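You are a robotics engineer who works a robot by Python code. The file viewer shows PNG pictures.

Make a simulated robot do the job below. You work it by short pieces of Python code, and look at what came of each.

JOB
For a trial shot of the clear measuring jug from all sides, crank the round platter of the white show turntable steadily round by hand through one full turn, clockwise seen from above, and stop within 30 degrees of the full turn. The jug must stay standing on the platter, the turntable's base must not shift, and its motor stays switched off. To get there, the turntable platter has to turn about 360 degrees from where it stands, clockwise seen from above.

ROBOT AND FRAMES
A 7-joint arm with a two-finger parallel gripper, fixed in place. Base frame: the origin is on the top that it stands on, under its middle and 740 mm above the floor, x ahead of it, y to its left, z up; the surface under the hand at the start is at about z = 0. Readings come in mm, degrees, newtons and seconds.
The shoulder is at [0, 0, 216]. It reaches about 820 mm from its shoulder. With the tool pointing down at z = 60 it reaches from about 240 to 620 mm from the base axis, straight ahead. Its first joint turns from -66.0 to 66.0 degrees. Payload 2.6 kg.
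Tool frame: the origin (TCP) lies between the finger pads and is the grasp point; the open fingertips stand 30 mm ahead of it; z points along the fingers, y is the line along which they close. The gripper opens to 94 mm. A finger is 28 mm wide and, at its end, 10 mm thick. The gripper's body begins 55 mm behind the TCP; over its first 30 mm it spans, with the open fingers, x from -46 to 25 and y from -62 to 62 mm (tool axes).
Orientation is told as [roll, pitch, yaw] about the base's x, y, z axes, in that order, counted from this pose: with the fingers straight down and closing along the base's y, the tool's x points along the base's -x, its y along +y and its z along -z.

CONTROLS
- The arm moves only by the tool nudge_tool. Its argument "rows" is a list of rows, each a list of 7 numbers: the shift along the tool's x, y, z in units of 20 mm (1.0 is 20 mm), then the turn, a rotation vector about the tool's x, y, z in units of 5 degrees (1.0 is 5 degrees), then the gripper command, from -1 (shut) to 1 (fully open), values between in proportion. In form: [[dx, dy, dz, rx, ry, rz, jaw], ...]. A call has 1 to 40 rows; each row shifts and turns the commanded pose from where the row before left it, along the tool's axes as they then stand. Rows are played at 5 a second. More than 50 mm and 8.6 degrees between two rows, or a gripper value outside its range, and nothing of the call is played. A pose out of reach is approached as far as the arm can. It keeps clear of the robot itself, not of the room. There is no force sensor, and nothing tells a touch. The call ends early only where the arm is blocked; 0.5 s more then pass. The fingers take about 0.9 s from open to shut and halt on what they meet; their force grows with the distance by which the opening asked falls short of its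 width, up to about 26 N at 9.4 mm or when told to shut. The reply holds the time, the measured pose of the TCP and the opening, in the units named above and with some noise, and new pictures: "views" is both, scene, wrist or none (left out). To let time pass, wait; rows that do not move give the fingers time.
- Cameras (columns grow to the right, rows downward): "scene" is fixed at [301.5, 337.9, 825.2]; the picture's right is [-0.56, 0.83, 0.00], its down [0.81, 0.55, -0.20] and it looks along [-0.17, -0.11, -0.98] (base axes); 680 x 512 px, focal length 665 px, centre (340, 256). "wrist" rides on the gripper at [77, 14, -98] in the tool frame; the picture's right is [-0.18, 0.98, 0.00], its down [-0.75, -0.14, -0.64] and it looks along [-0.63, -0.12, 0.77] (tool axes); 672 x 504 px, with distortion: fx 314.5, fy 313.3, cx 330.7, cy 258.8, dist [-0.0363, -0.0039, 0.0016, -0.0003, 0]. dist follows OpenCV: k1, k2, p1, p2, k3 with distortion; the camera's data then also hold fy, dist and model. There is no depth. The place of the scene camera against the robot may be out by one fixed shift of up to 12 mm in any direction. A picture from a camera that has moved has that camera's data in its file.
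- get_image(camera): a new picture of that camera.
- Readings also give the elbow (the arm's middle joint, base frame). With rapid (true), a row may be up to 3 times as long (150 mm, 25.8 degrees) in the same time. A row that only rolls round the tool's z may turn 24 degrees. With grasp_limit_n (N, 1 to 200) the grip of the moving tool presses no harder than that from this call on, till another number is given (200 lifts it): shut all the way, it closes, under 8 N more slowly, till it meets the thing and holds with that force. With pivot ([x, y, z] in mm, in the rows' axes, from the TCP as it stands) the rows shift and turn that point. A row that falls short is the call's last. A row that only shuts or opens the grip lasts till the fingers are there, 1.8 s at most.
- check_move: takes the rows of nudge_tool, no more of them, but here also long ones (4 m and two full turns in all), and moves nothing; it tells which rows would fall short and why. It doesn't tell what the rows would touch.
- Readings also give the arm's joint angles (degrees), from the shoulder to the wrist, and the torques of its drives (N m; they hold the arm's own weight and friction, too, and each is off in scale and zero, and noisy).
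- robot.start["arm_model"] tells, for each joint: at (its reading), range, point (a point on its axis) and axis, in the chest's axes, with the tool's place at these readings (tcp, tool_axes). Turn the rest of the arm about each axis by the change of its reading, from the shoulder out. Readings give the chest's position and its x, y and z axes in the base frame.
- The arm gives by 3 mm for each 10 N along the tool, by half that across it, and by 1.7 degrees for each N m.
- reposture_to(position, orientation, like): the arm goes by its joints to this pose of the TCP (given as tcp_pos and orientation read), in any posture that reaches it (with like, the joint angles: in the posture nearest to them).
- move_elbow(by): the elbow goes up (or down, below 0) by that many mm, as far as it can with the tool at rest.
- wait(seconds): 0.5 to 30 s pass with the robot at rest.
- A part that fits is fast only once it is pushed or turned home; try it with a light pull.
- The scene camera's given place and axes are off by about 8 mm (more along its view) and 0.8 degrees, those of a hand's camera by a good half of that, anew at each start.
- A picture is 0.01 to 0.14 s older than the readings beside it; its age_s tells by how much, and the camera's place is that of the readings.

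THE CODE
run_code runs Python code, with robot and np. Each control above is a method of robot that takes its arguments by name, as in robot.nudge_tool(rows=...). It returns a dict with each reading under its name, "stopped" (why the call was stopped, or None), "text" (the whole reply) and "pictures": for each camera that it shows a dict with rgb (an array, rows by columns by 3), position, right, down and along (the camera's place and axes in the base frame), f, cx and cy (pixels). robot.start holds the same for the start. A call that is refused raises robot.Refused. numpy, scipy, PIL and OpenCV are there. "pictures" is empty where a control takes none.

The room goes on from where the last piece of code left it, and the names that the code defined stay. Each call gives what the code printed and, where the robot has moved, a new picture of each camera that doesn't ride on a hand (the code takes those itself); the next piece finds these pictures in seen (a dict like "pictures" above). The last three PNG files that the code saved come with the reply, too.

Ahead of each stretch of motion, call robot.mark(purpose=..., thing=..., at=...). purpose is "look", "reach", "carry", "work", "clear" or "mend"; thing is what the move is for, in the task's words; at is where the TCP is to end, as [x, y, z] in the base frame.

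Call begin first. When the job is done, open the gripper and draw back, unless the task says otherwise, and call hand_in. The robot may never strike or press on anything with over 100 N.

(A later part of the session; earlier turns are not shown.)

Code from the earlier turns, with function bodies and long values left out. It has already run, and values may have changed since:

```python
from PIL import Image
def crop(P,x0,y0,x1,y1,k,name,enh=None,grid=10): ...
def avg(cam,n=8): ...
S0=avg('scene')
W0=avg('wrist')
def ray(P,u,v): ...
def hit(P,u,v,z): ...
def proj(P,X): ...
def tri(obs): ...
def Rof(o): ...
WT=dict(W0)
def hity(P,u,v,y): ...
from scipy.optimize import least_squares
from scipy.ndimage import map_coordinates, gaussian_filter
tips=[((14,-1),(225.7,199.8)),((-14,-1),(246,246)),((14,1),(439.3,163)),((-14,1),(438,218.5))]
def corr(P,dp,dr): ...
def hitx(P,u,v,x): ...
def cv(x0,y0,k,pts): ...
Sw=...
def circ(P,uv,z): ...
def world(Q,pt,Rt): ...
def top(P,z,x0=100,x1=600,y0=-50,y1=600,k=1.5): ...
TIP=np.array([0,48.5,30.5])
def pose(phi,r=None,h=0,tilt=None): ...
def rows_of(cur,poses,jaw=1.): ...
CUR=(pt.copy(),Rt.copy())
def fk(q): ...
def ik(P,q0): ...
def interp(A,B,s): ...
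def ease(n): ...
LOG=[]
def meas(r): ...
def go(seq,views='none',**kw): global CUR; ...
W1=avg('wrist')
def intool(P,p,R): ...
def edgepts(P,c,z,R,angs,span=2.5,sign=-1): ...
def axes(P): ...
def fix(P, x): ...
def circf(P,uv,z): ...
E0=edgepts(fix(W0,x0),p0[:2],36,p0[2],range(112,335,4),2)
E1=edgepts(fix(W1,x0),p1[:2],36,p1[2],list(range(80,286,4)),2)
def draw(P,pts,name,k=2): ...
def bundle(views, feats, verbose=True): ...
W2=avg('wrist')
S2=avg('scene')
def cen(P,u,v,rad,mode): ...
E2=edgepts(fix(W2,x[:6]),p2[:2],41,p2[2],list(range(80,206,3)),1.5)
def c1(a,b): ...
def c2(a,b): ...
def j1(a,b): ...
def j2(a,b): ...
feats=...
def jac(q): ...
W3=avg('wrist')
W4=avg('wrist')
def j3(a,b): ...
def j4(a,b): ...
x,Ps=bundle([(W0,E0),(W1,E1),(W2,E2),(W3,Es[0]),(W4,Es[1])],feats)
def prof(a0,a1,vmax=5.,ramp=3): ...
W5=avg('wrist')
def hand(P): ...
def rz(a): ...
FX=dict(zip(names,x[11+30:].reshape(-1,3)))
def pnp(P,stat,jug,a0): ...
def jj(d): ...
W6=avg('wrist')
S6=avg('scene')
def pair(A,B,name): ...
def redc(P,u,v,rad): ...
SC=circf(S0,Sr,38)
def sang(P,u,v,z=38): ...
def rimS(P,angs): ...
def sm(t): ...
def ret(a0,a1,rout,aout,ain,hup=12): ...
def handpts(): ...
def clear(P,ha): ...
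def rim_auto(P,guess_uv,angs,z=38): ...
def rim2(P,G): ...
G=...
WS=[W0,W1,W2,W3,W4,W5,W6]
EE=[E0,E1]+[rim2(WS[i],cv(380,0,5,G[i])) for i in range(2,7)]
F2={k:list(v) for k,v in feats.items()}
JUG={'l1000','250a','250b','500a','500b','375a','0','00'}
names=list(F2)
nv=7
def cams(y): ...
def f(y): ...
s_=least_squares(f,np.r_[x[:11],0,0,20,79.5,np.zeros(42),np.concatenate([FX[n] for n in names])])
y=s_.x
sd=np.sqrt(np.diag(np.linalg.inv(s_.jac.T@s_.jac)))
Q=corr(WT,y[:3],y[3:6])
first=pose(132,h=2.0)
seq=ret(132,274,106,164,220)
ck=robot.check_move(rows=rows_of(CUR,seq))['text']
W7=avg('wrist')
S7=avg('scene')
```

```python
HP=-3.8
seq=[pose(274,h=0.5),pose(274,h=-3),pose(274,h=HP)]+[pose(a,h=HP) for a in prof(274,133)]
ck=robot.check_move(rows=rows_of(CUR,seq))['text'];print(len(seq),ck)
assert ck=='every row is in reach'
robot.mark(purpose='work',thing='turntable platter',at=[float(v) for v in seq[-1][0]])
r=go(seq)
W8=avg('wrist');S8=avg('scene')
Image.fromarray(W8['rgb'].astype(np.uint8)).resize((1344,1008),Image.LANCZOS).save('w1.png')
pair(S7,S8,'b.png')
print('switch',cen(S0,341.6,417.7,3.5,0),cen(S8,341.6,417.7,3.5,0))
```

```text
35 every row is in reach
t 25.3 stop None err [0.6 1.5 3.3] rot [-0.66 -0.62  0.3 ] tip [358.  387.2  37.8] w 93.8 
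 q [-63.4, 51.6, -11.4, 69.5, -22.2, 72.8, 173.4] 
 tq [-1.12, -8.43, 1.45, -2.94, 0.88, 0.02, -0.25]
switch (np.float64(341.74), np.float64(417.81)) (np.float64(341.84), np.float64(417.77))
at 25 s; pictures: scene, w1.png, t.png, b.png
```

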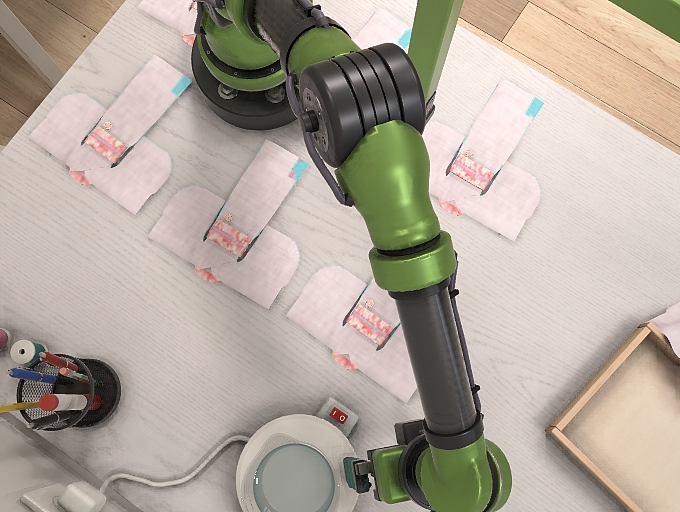

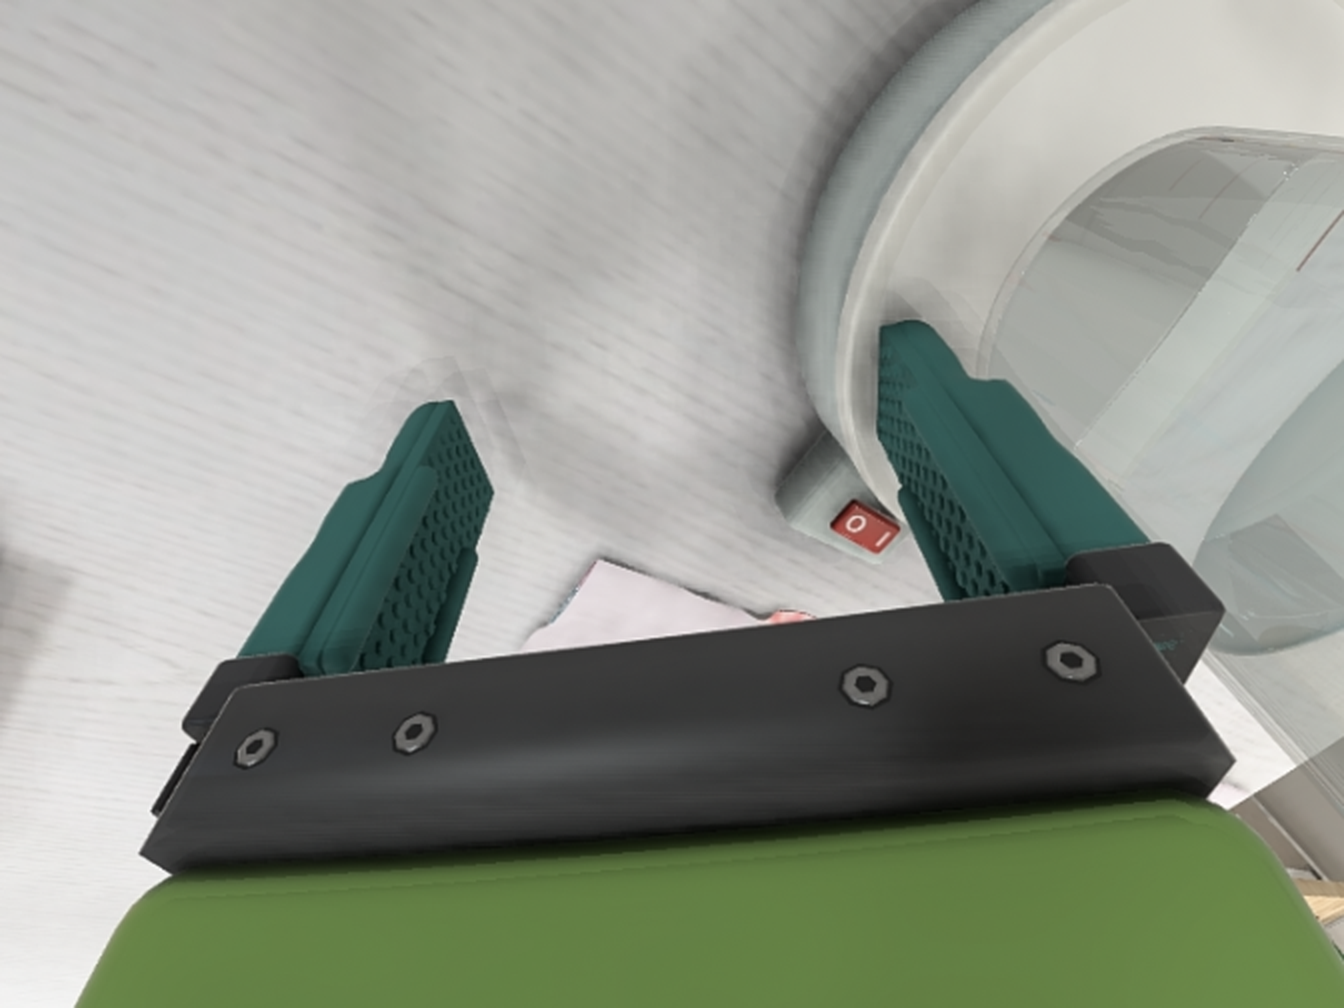

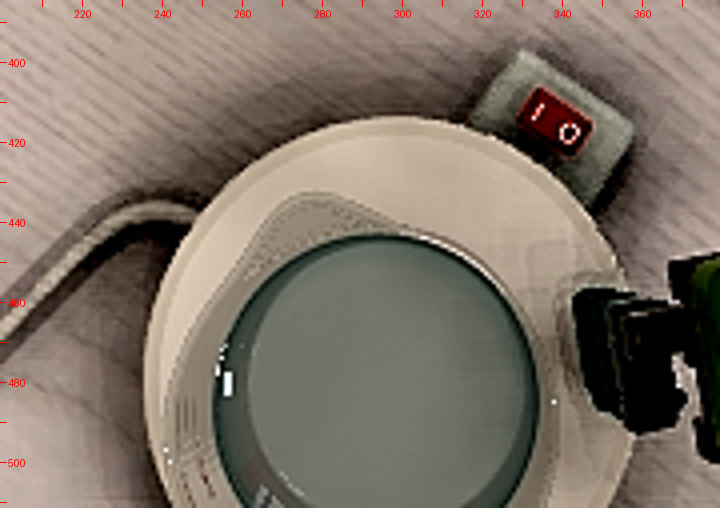

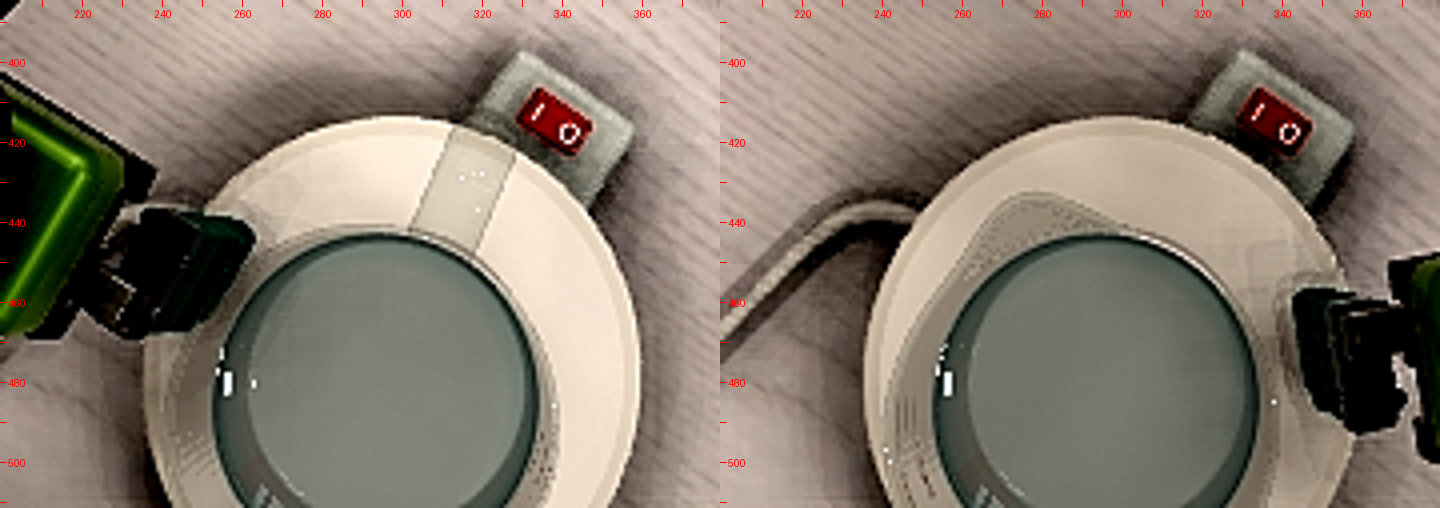

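```python
cJ=circf(S8,Sw,100)[:2];cJ=SC[:2]
X=hit(S8,274.5,433,150)[:2]-cJ;print('spout',np.degrees(np.arctan2(X[1],X[0]))%360,np.hypot(*X))
first=pose(133,r=61.3,h=2.0)
C=np.array([399.3,339.8]);RC=62.2
seq=ret(133,274,80,185,240);seq[0]=first
print([clear(P,51) for P in seq])
ck=robot.check_move(rows=rows_of(CUR,seq))['text'];print(ck)
assert ck=='every row is in reach'
robot.mark(purpose='reach',thing='turntable platter',at=[float(v) for v in pose(274)[0]])
r=go(seq)
W9=avg('wrist');S9=avg('scene')
Image.fromarray(W9['rgb'].astype(np.uint8)).resize((1344,1008),Image.LANCZOS).save('w1.png')
pair(S8,S9,'b.png')
d9=redc(S9,353,467,12);print('dot',d9,sang(S9,*d9))
```

```text
spout 230.52350316266876 57.05024313894069
[(39, 9, 77), (43, 12, 78), (41, 9, 74), (43, 10, 71), (46, 12, 67), (50, 16, 62), (54, 19, 58), (58, 23, 53), (61, 25, 47), (63, 26, 41), (64, 26, 34), (65, 26, 29), (66, 26, 25), (67, 26, 23), (69, 26, 21), (70, 26, 21), (69, 26, 21), (66, 24, 21), (59, 19, 20), (52, 14, 23), (47, 10, 27), (46, 9, 31), (45, 9, 32)]
every row is in reach
t 30.2 stop None err [-2.   2.9 -0.3] rot [0.09 0.21 0.2 ] tip [401.3 280.6  41.3] w 93.8 
 q [1.5, 41.9, 36.6, 96.6, -33.8, 53.0, 22.1] 
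 tq [-0.14, -9.54, 3.31, -3.47, 0.17, -0.12, -0.16]
dot [349.24434876 461.77610334] (np.float64(139.58902017683693), np.float64(60.74780506867668))
at 30 s; pictures: scene, w1.png, t.png, b.png
```

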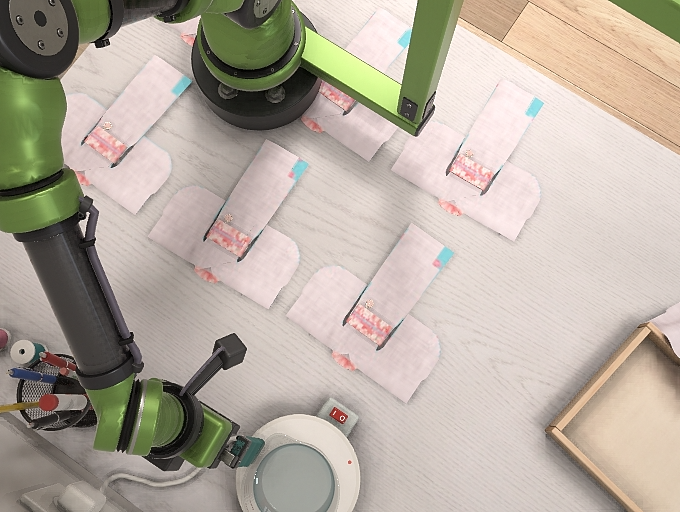

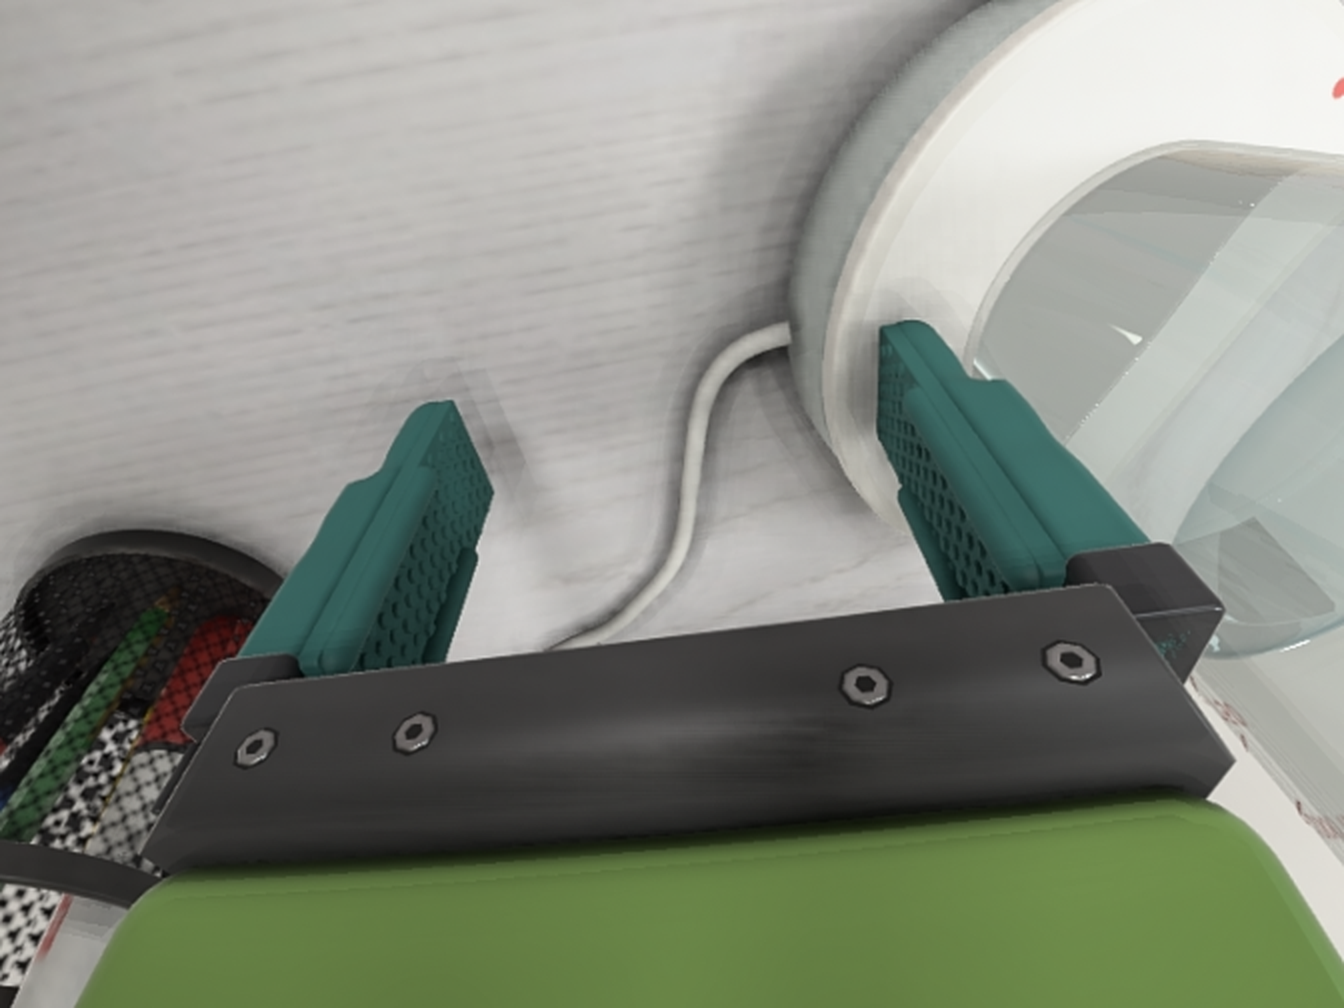

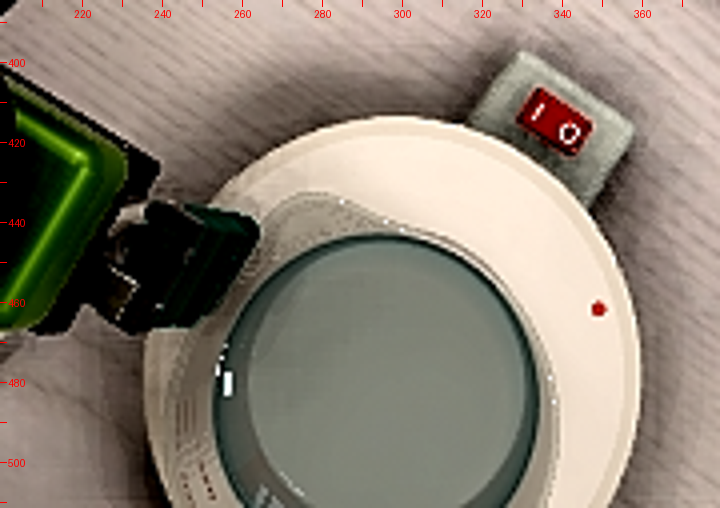

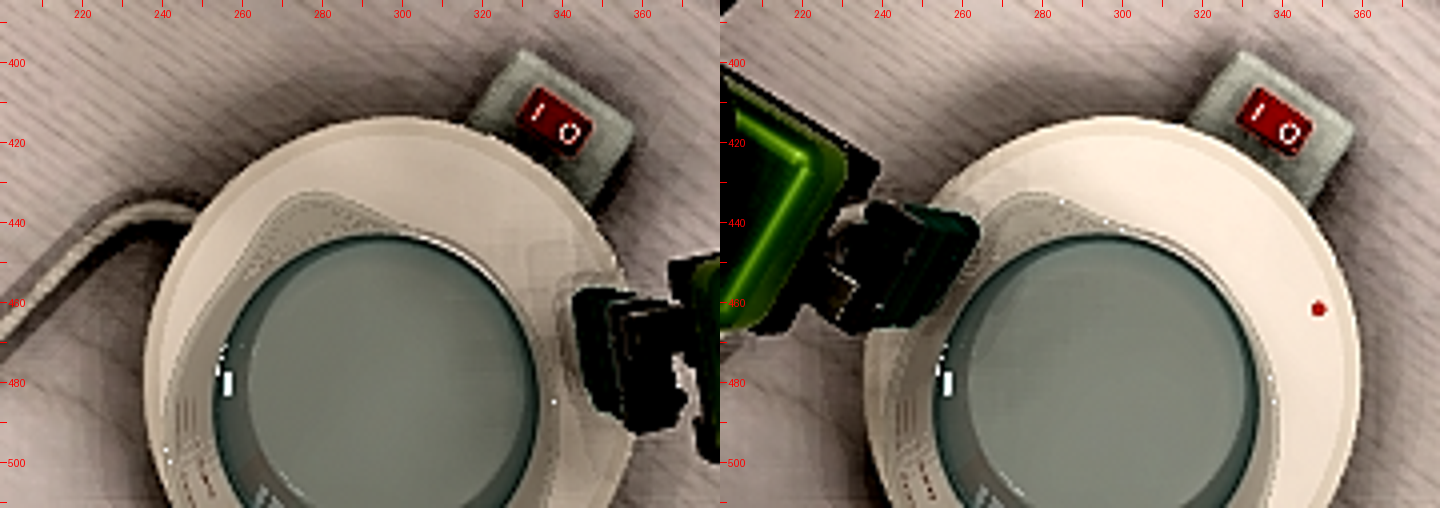

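```python
seq=[pose(274,h=0.5),pose(274,h=-3),pose(274,h=HP)]+[pose(a,r=RC-1.3*(274-a)/140,h=HP) for a in prof(274,133.5)]
ck=robot.check_move(rows=rows_of(CUR,seq))['text'];print(len(seq),ck)
assert ck=='every row is in reach'
robot.mark(purpose='work',thing='turntable platter',at=[float(v) for v in seq[-1][0]])
r=go(seq)
W10=avg('wrist');S10=avg('scene')
Image.fromarray(W10['rgb'].astype(np.uint8)).resize((1344,1008),Image.LANCZOS).save('w1.png')
pair(S2,S10,'b.png')
print('switch',cen(S0,341.6,417.7,3.5,0),cen(S10,341.6,417.7,3.5,0))
```

```text
35 every row is in reach
t 37.6 stop None err [-0.4  1.6  4.3] rot [-0.22 -0.35 -0.  ] tip [357.2 385.5  38.4] w 93.8 
 q [-63.6, 51.3, -12.0, 70.1, -21.1, 72.2, 172.8] 
 tq [-1.03, -7.54, 0.84, -2.31, 0.59, -0.04, -0.15]
switch (np.float64(341.74), np.float64(417.81)) (np.float64(341.86), np.float64(417.72))
at 38 s; pictures: scene, w1.png, t.png, b.png
```

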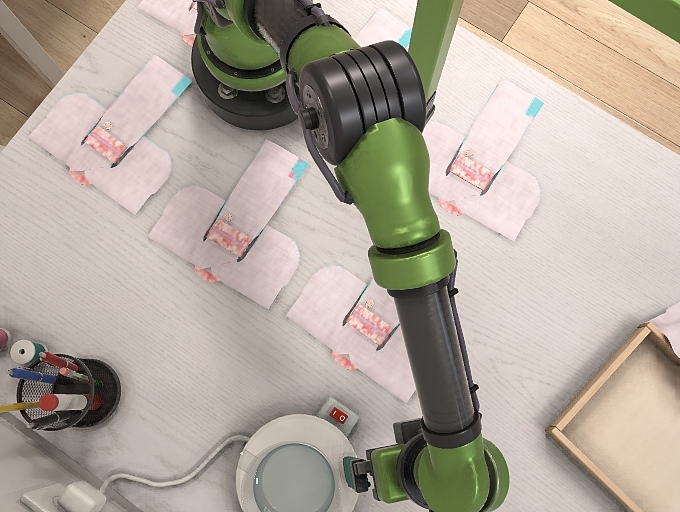

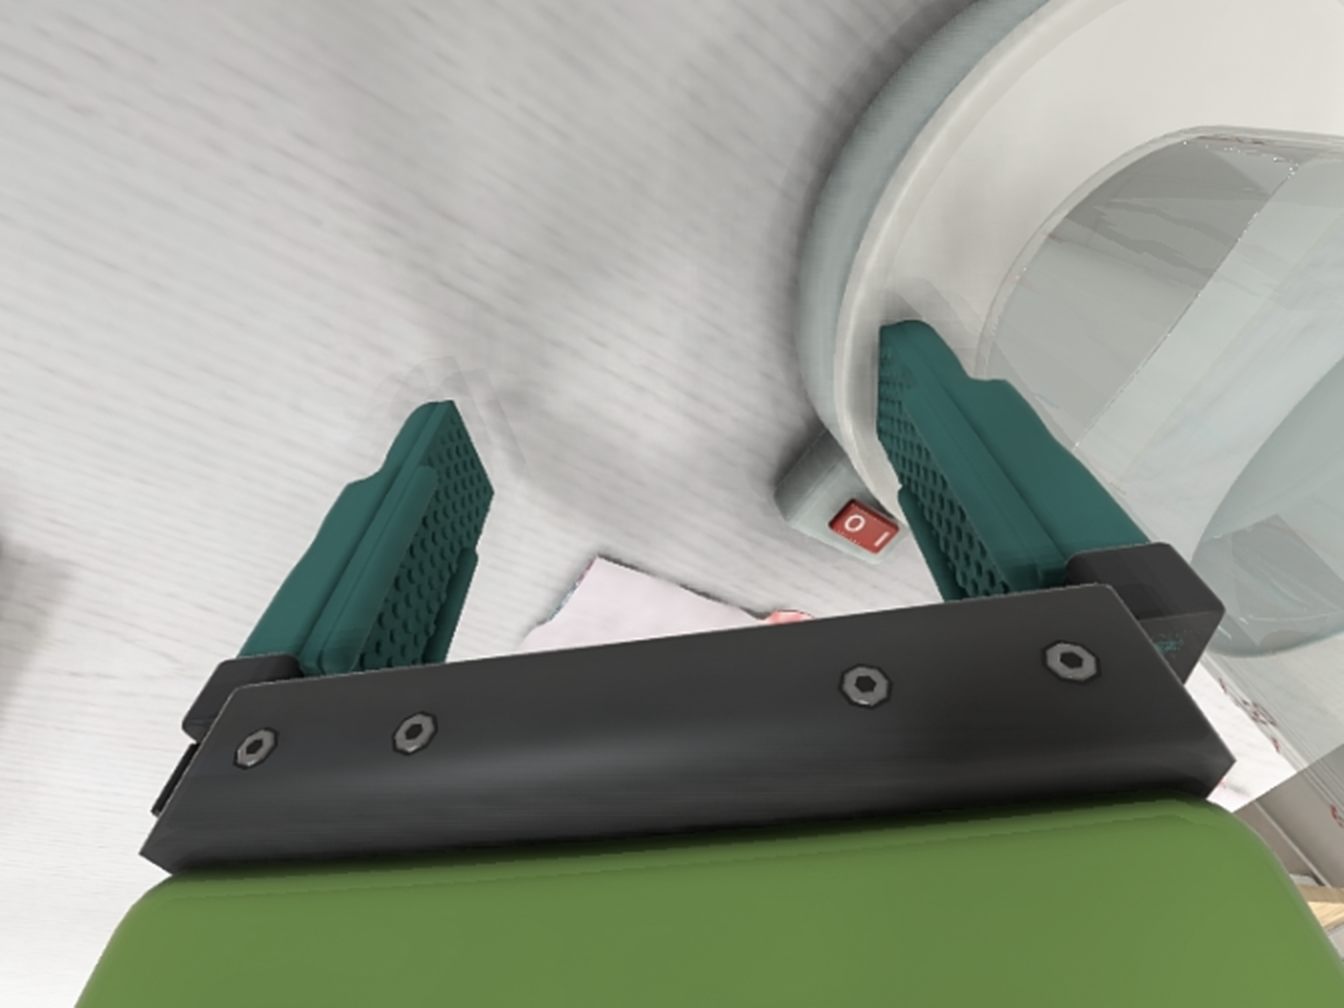

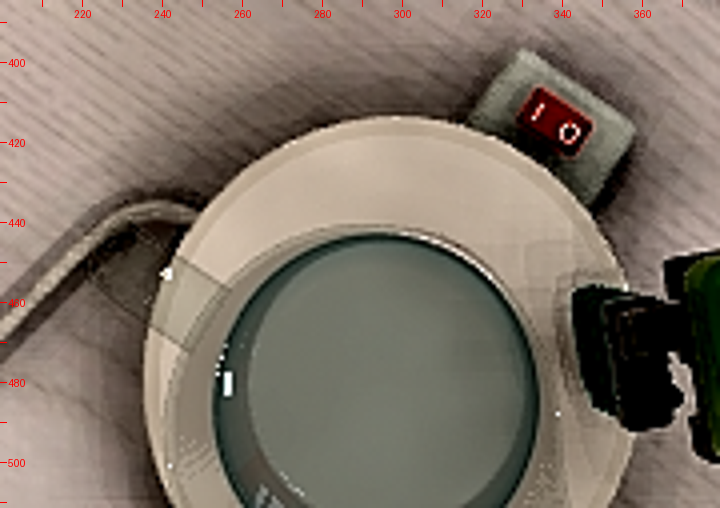

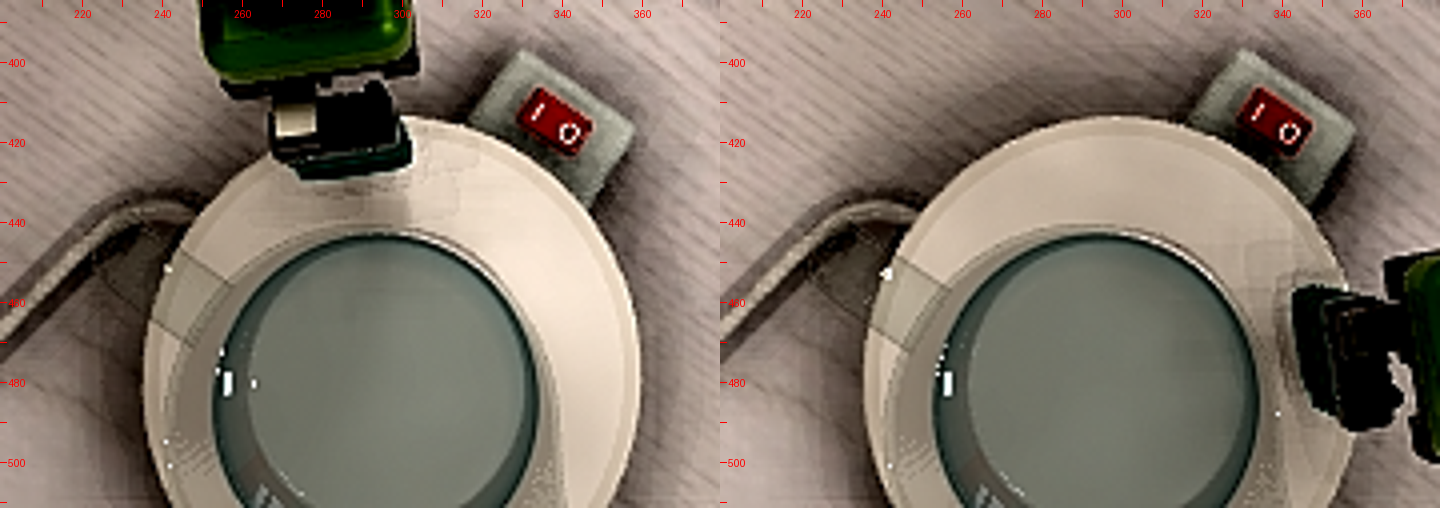

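```python
seq=[pose(133.5,r=61,h=2),pose(133.5,r=63,h=9)]
A_=seq[-1];B=pose(160,r=110,h=150)
seq+=[interp(A_,B,s) for s in (0.05,.13,.24,.37,.51,.65,.78,.89,.96,1.)]
print([clear(P,273) for P in seq])
ck=robot.check_move(rows=rows_of(CUR,seq))['text'];print(ck)
assert ck=='every row is in reach'
robot.mark(purpose='clear',thing='turntable platter',at=[float(v) for v in B[0]])
r=go(seq)
W11=avg('wrist');S11=avg('scene')
Image.fromarray(W11['rgb'].astype(np.uint8)).resize((1344,1008),Image.LANCZOS).save('w1.png')
pair(S2,S11,'b.png')
print('switch',cen(S0,341.6,417.7,3.5,0),cen(S11,341.6,417.7,3.5,0))
Image.fromarray(np.clip(abs(S11['rgb']-S2['rgb'])*3,0,255).astype(np.uint8)).save('d.png')
```

```text
[(45, 8, 29), (47, 10, 29), (48, 11, 32), (50, 12, 35), (54, 16, 41), (59, 20, 49), (65, 25, 55), (72, 32, 65), (79, 38, 73), (86, 46, 82), (92, 54, 90), (96, 58, 94)]
every row is in reach
t 40.4 stop None err [-0.6  0.8 -0. ] rot [0.2  0.25 0.3 ] tip [295.4 378.6 187.2] w 93.8 
 q [-54.4, 25.7, 11.1, 84.2, -39.3, 83.0, 155.5] 
 tq [-0.3, -9.34, 0.95, -5.01, -0.15, -0.05, -0.2]
switch (np.float64(341.74), np.float64(417.81)) (np.float64(341.84), np.float64(417.75))
at 40 s; pictures: scene, t.png, b.png, d.png
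```

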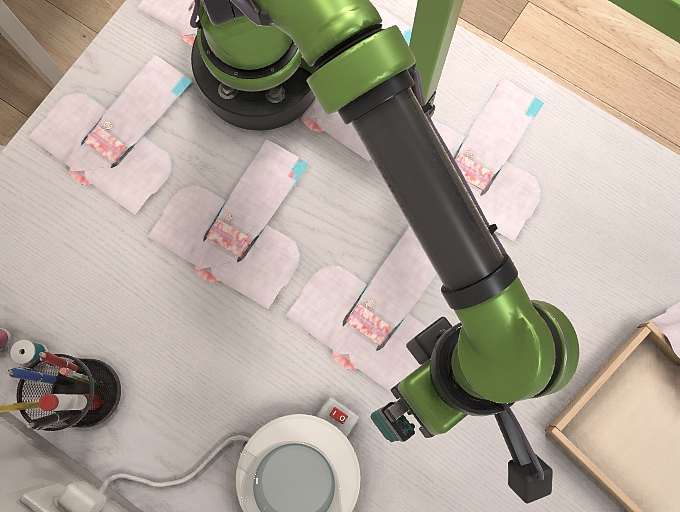

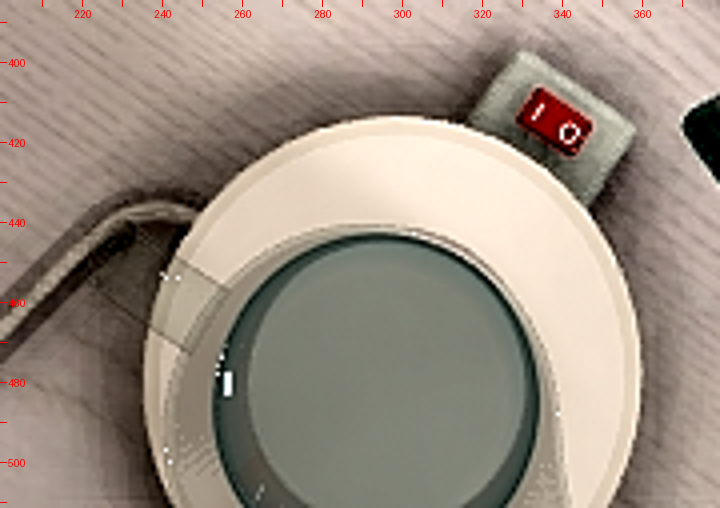

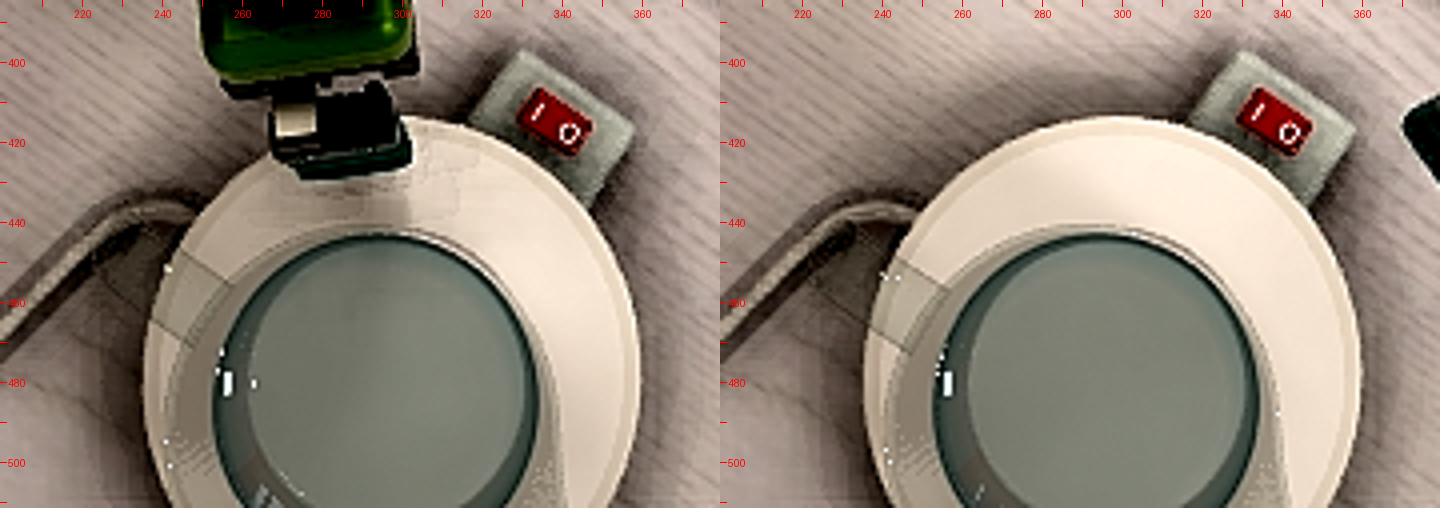

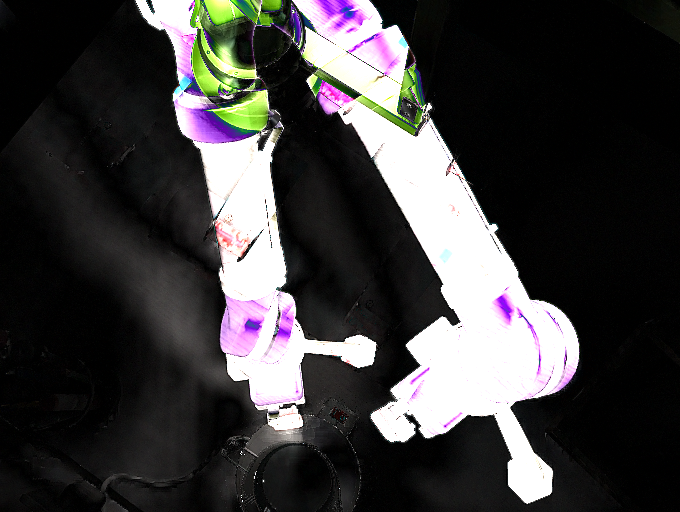

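Request:
hand_in()

```text
Handed in.
```

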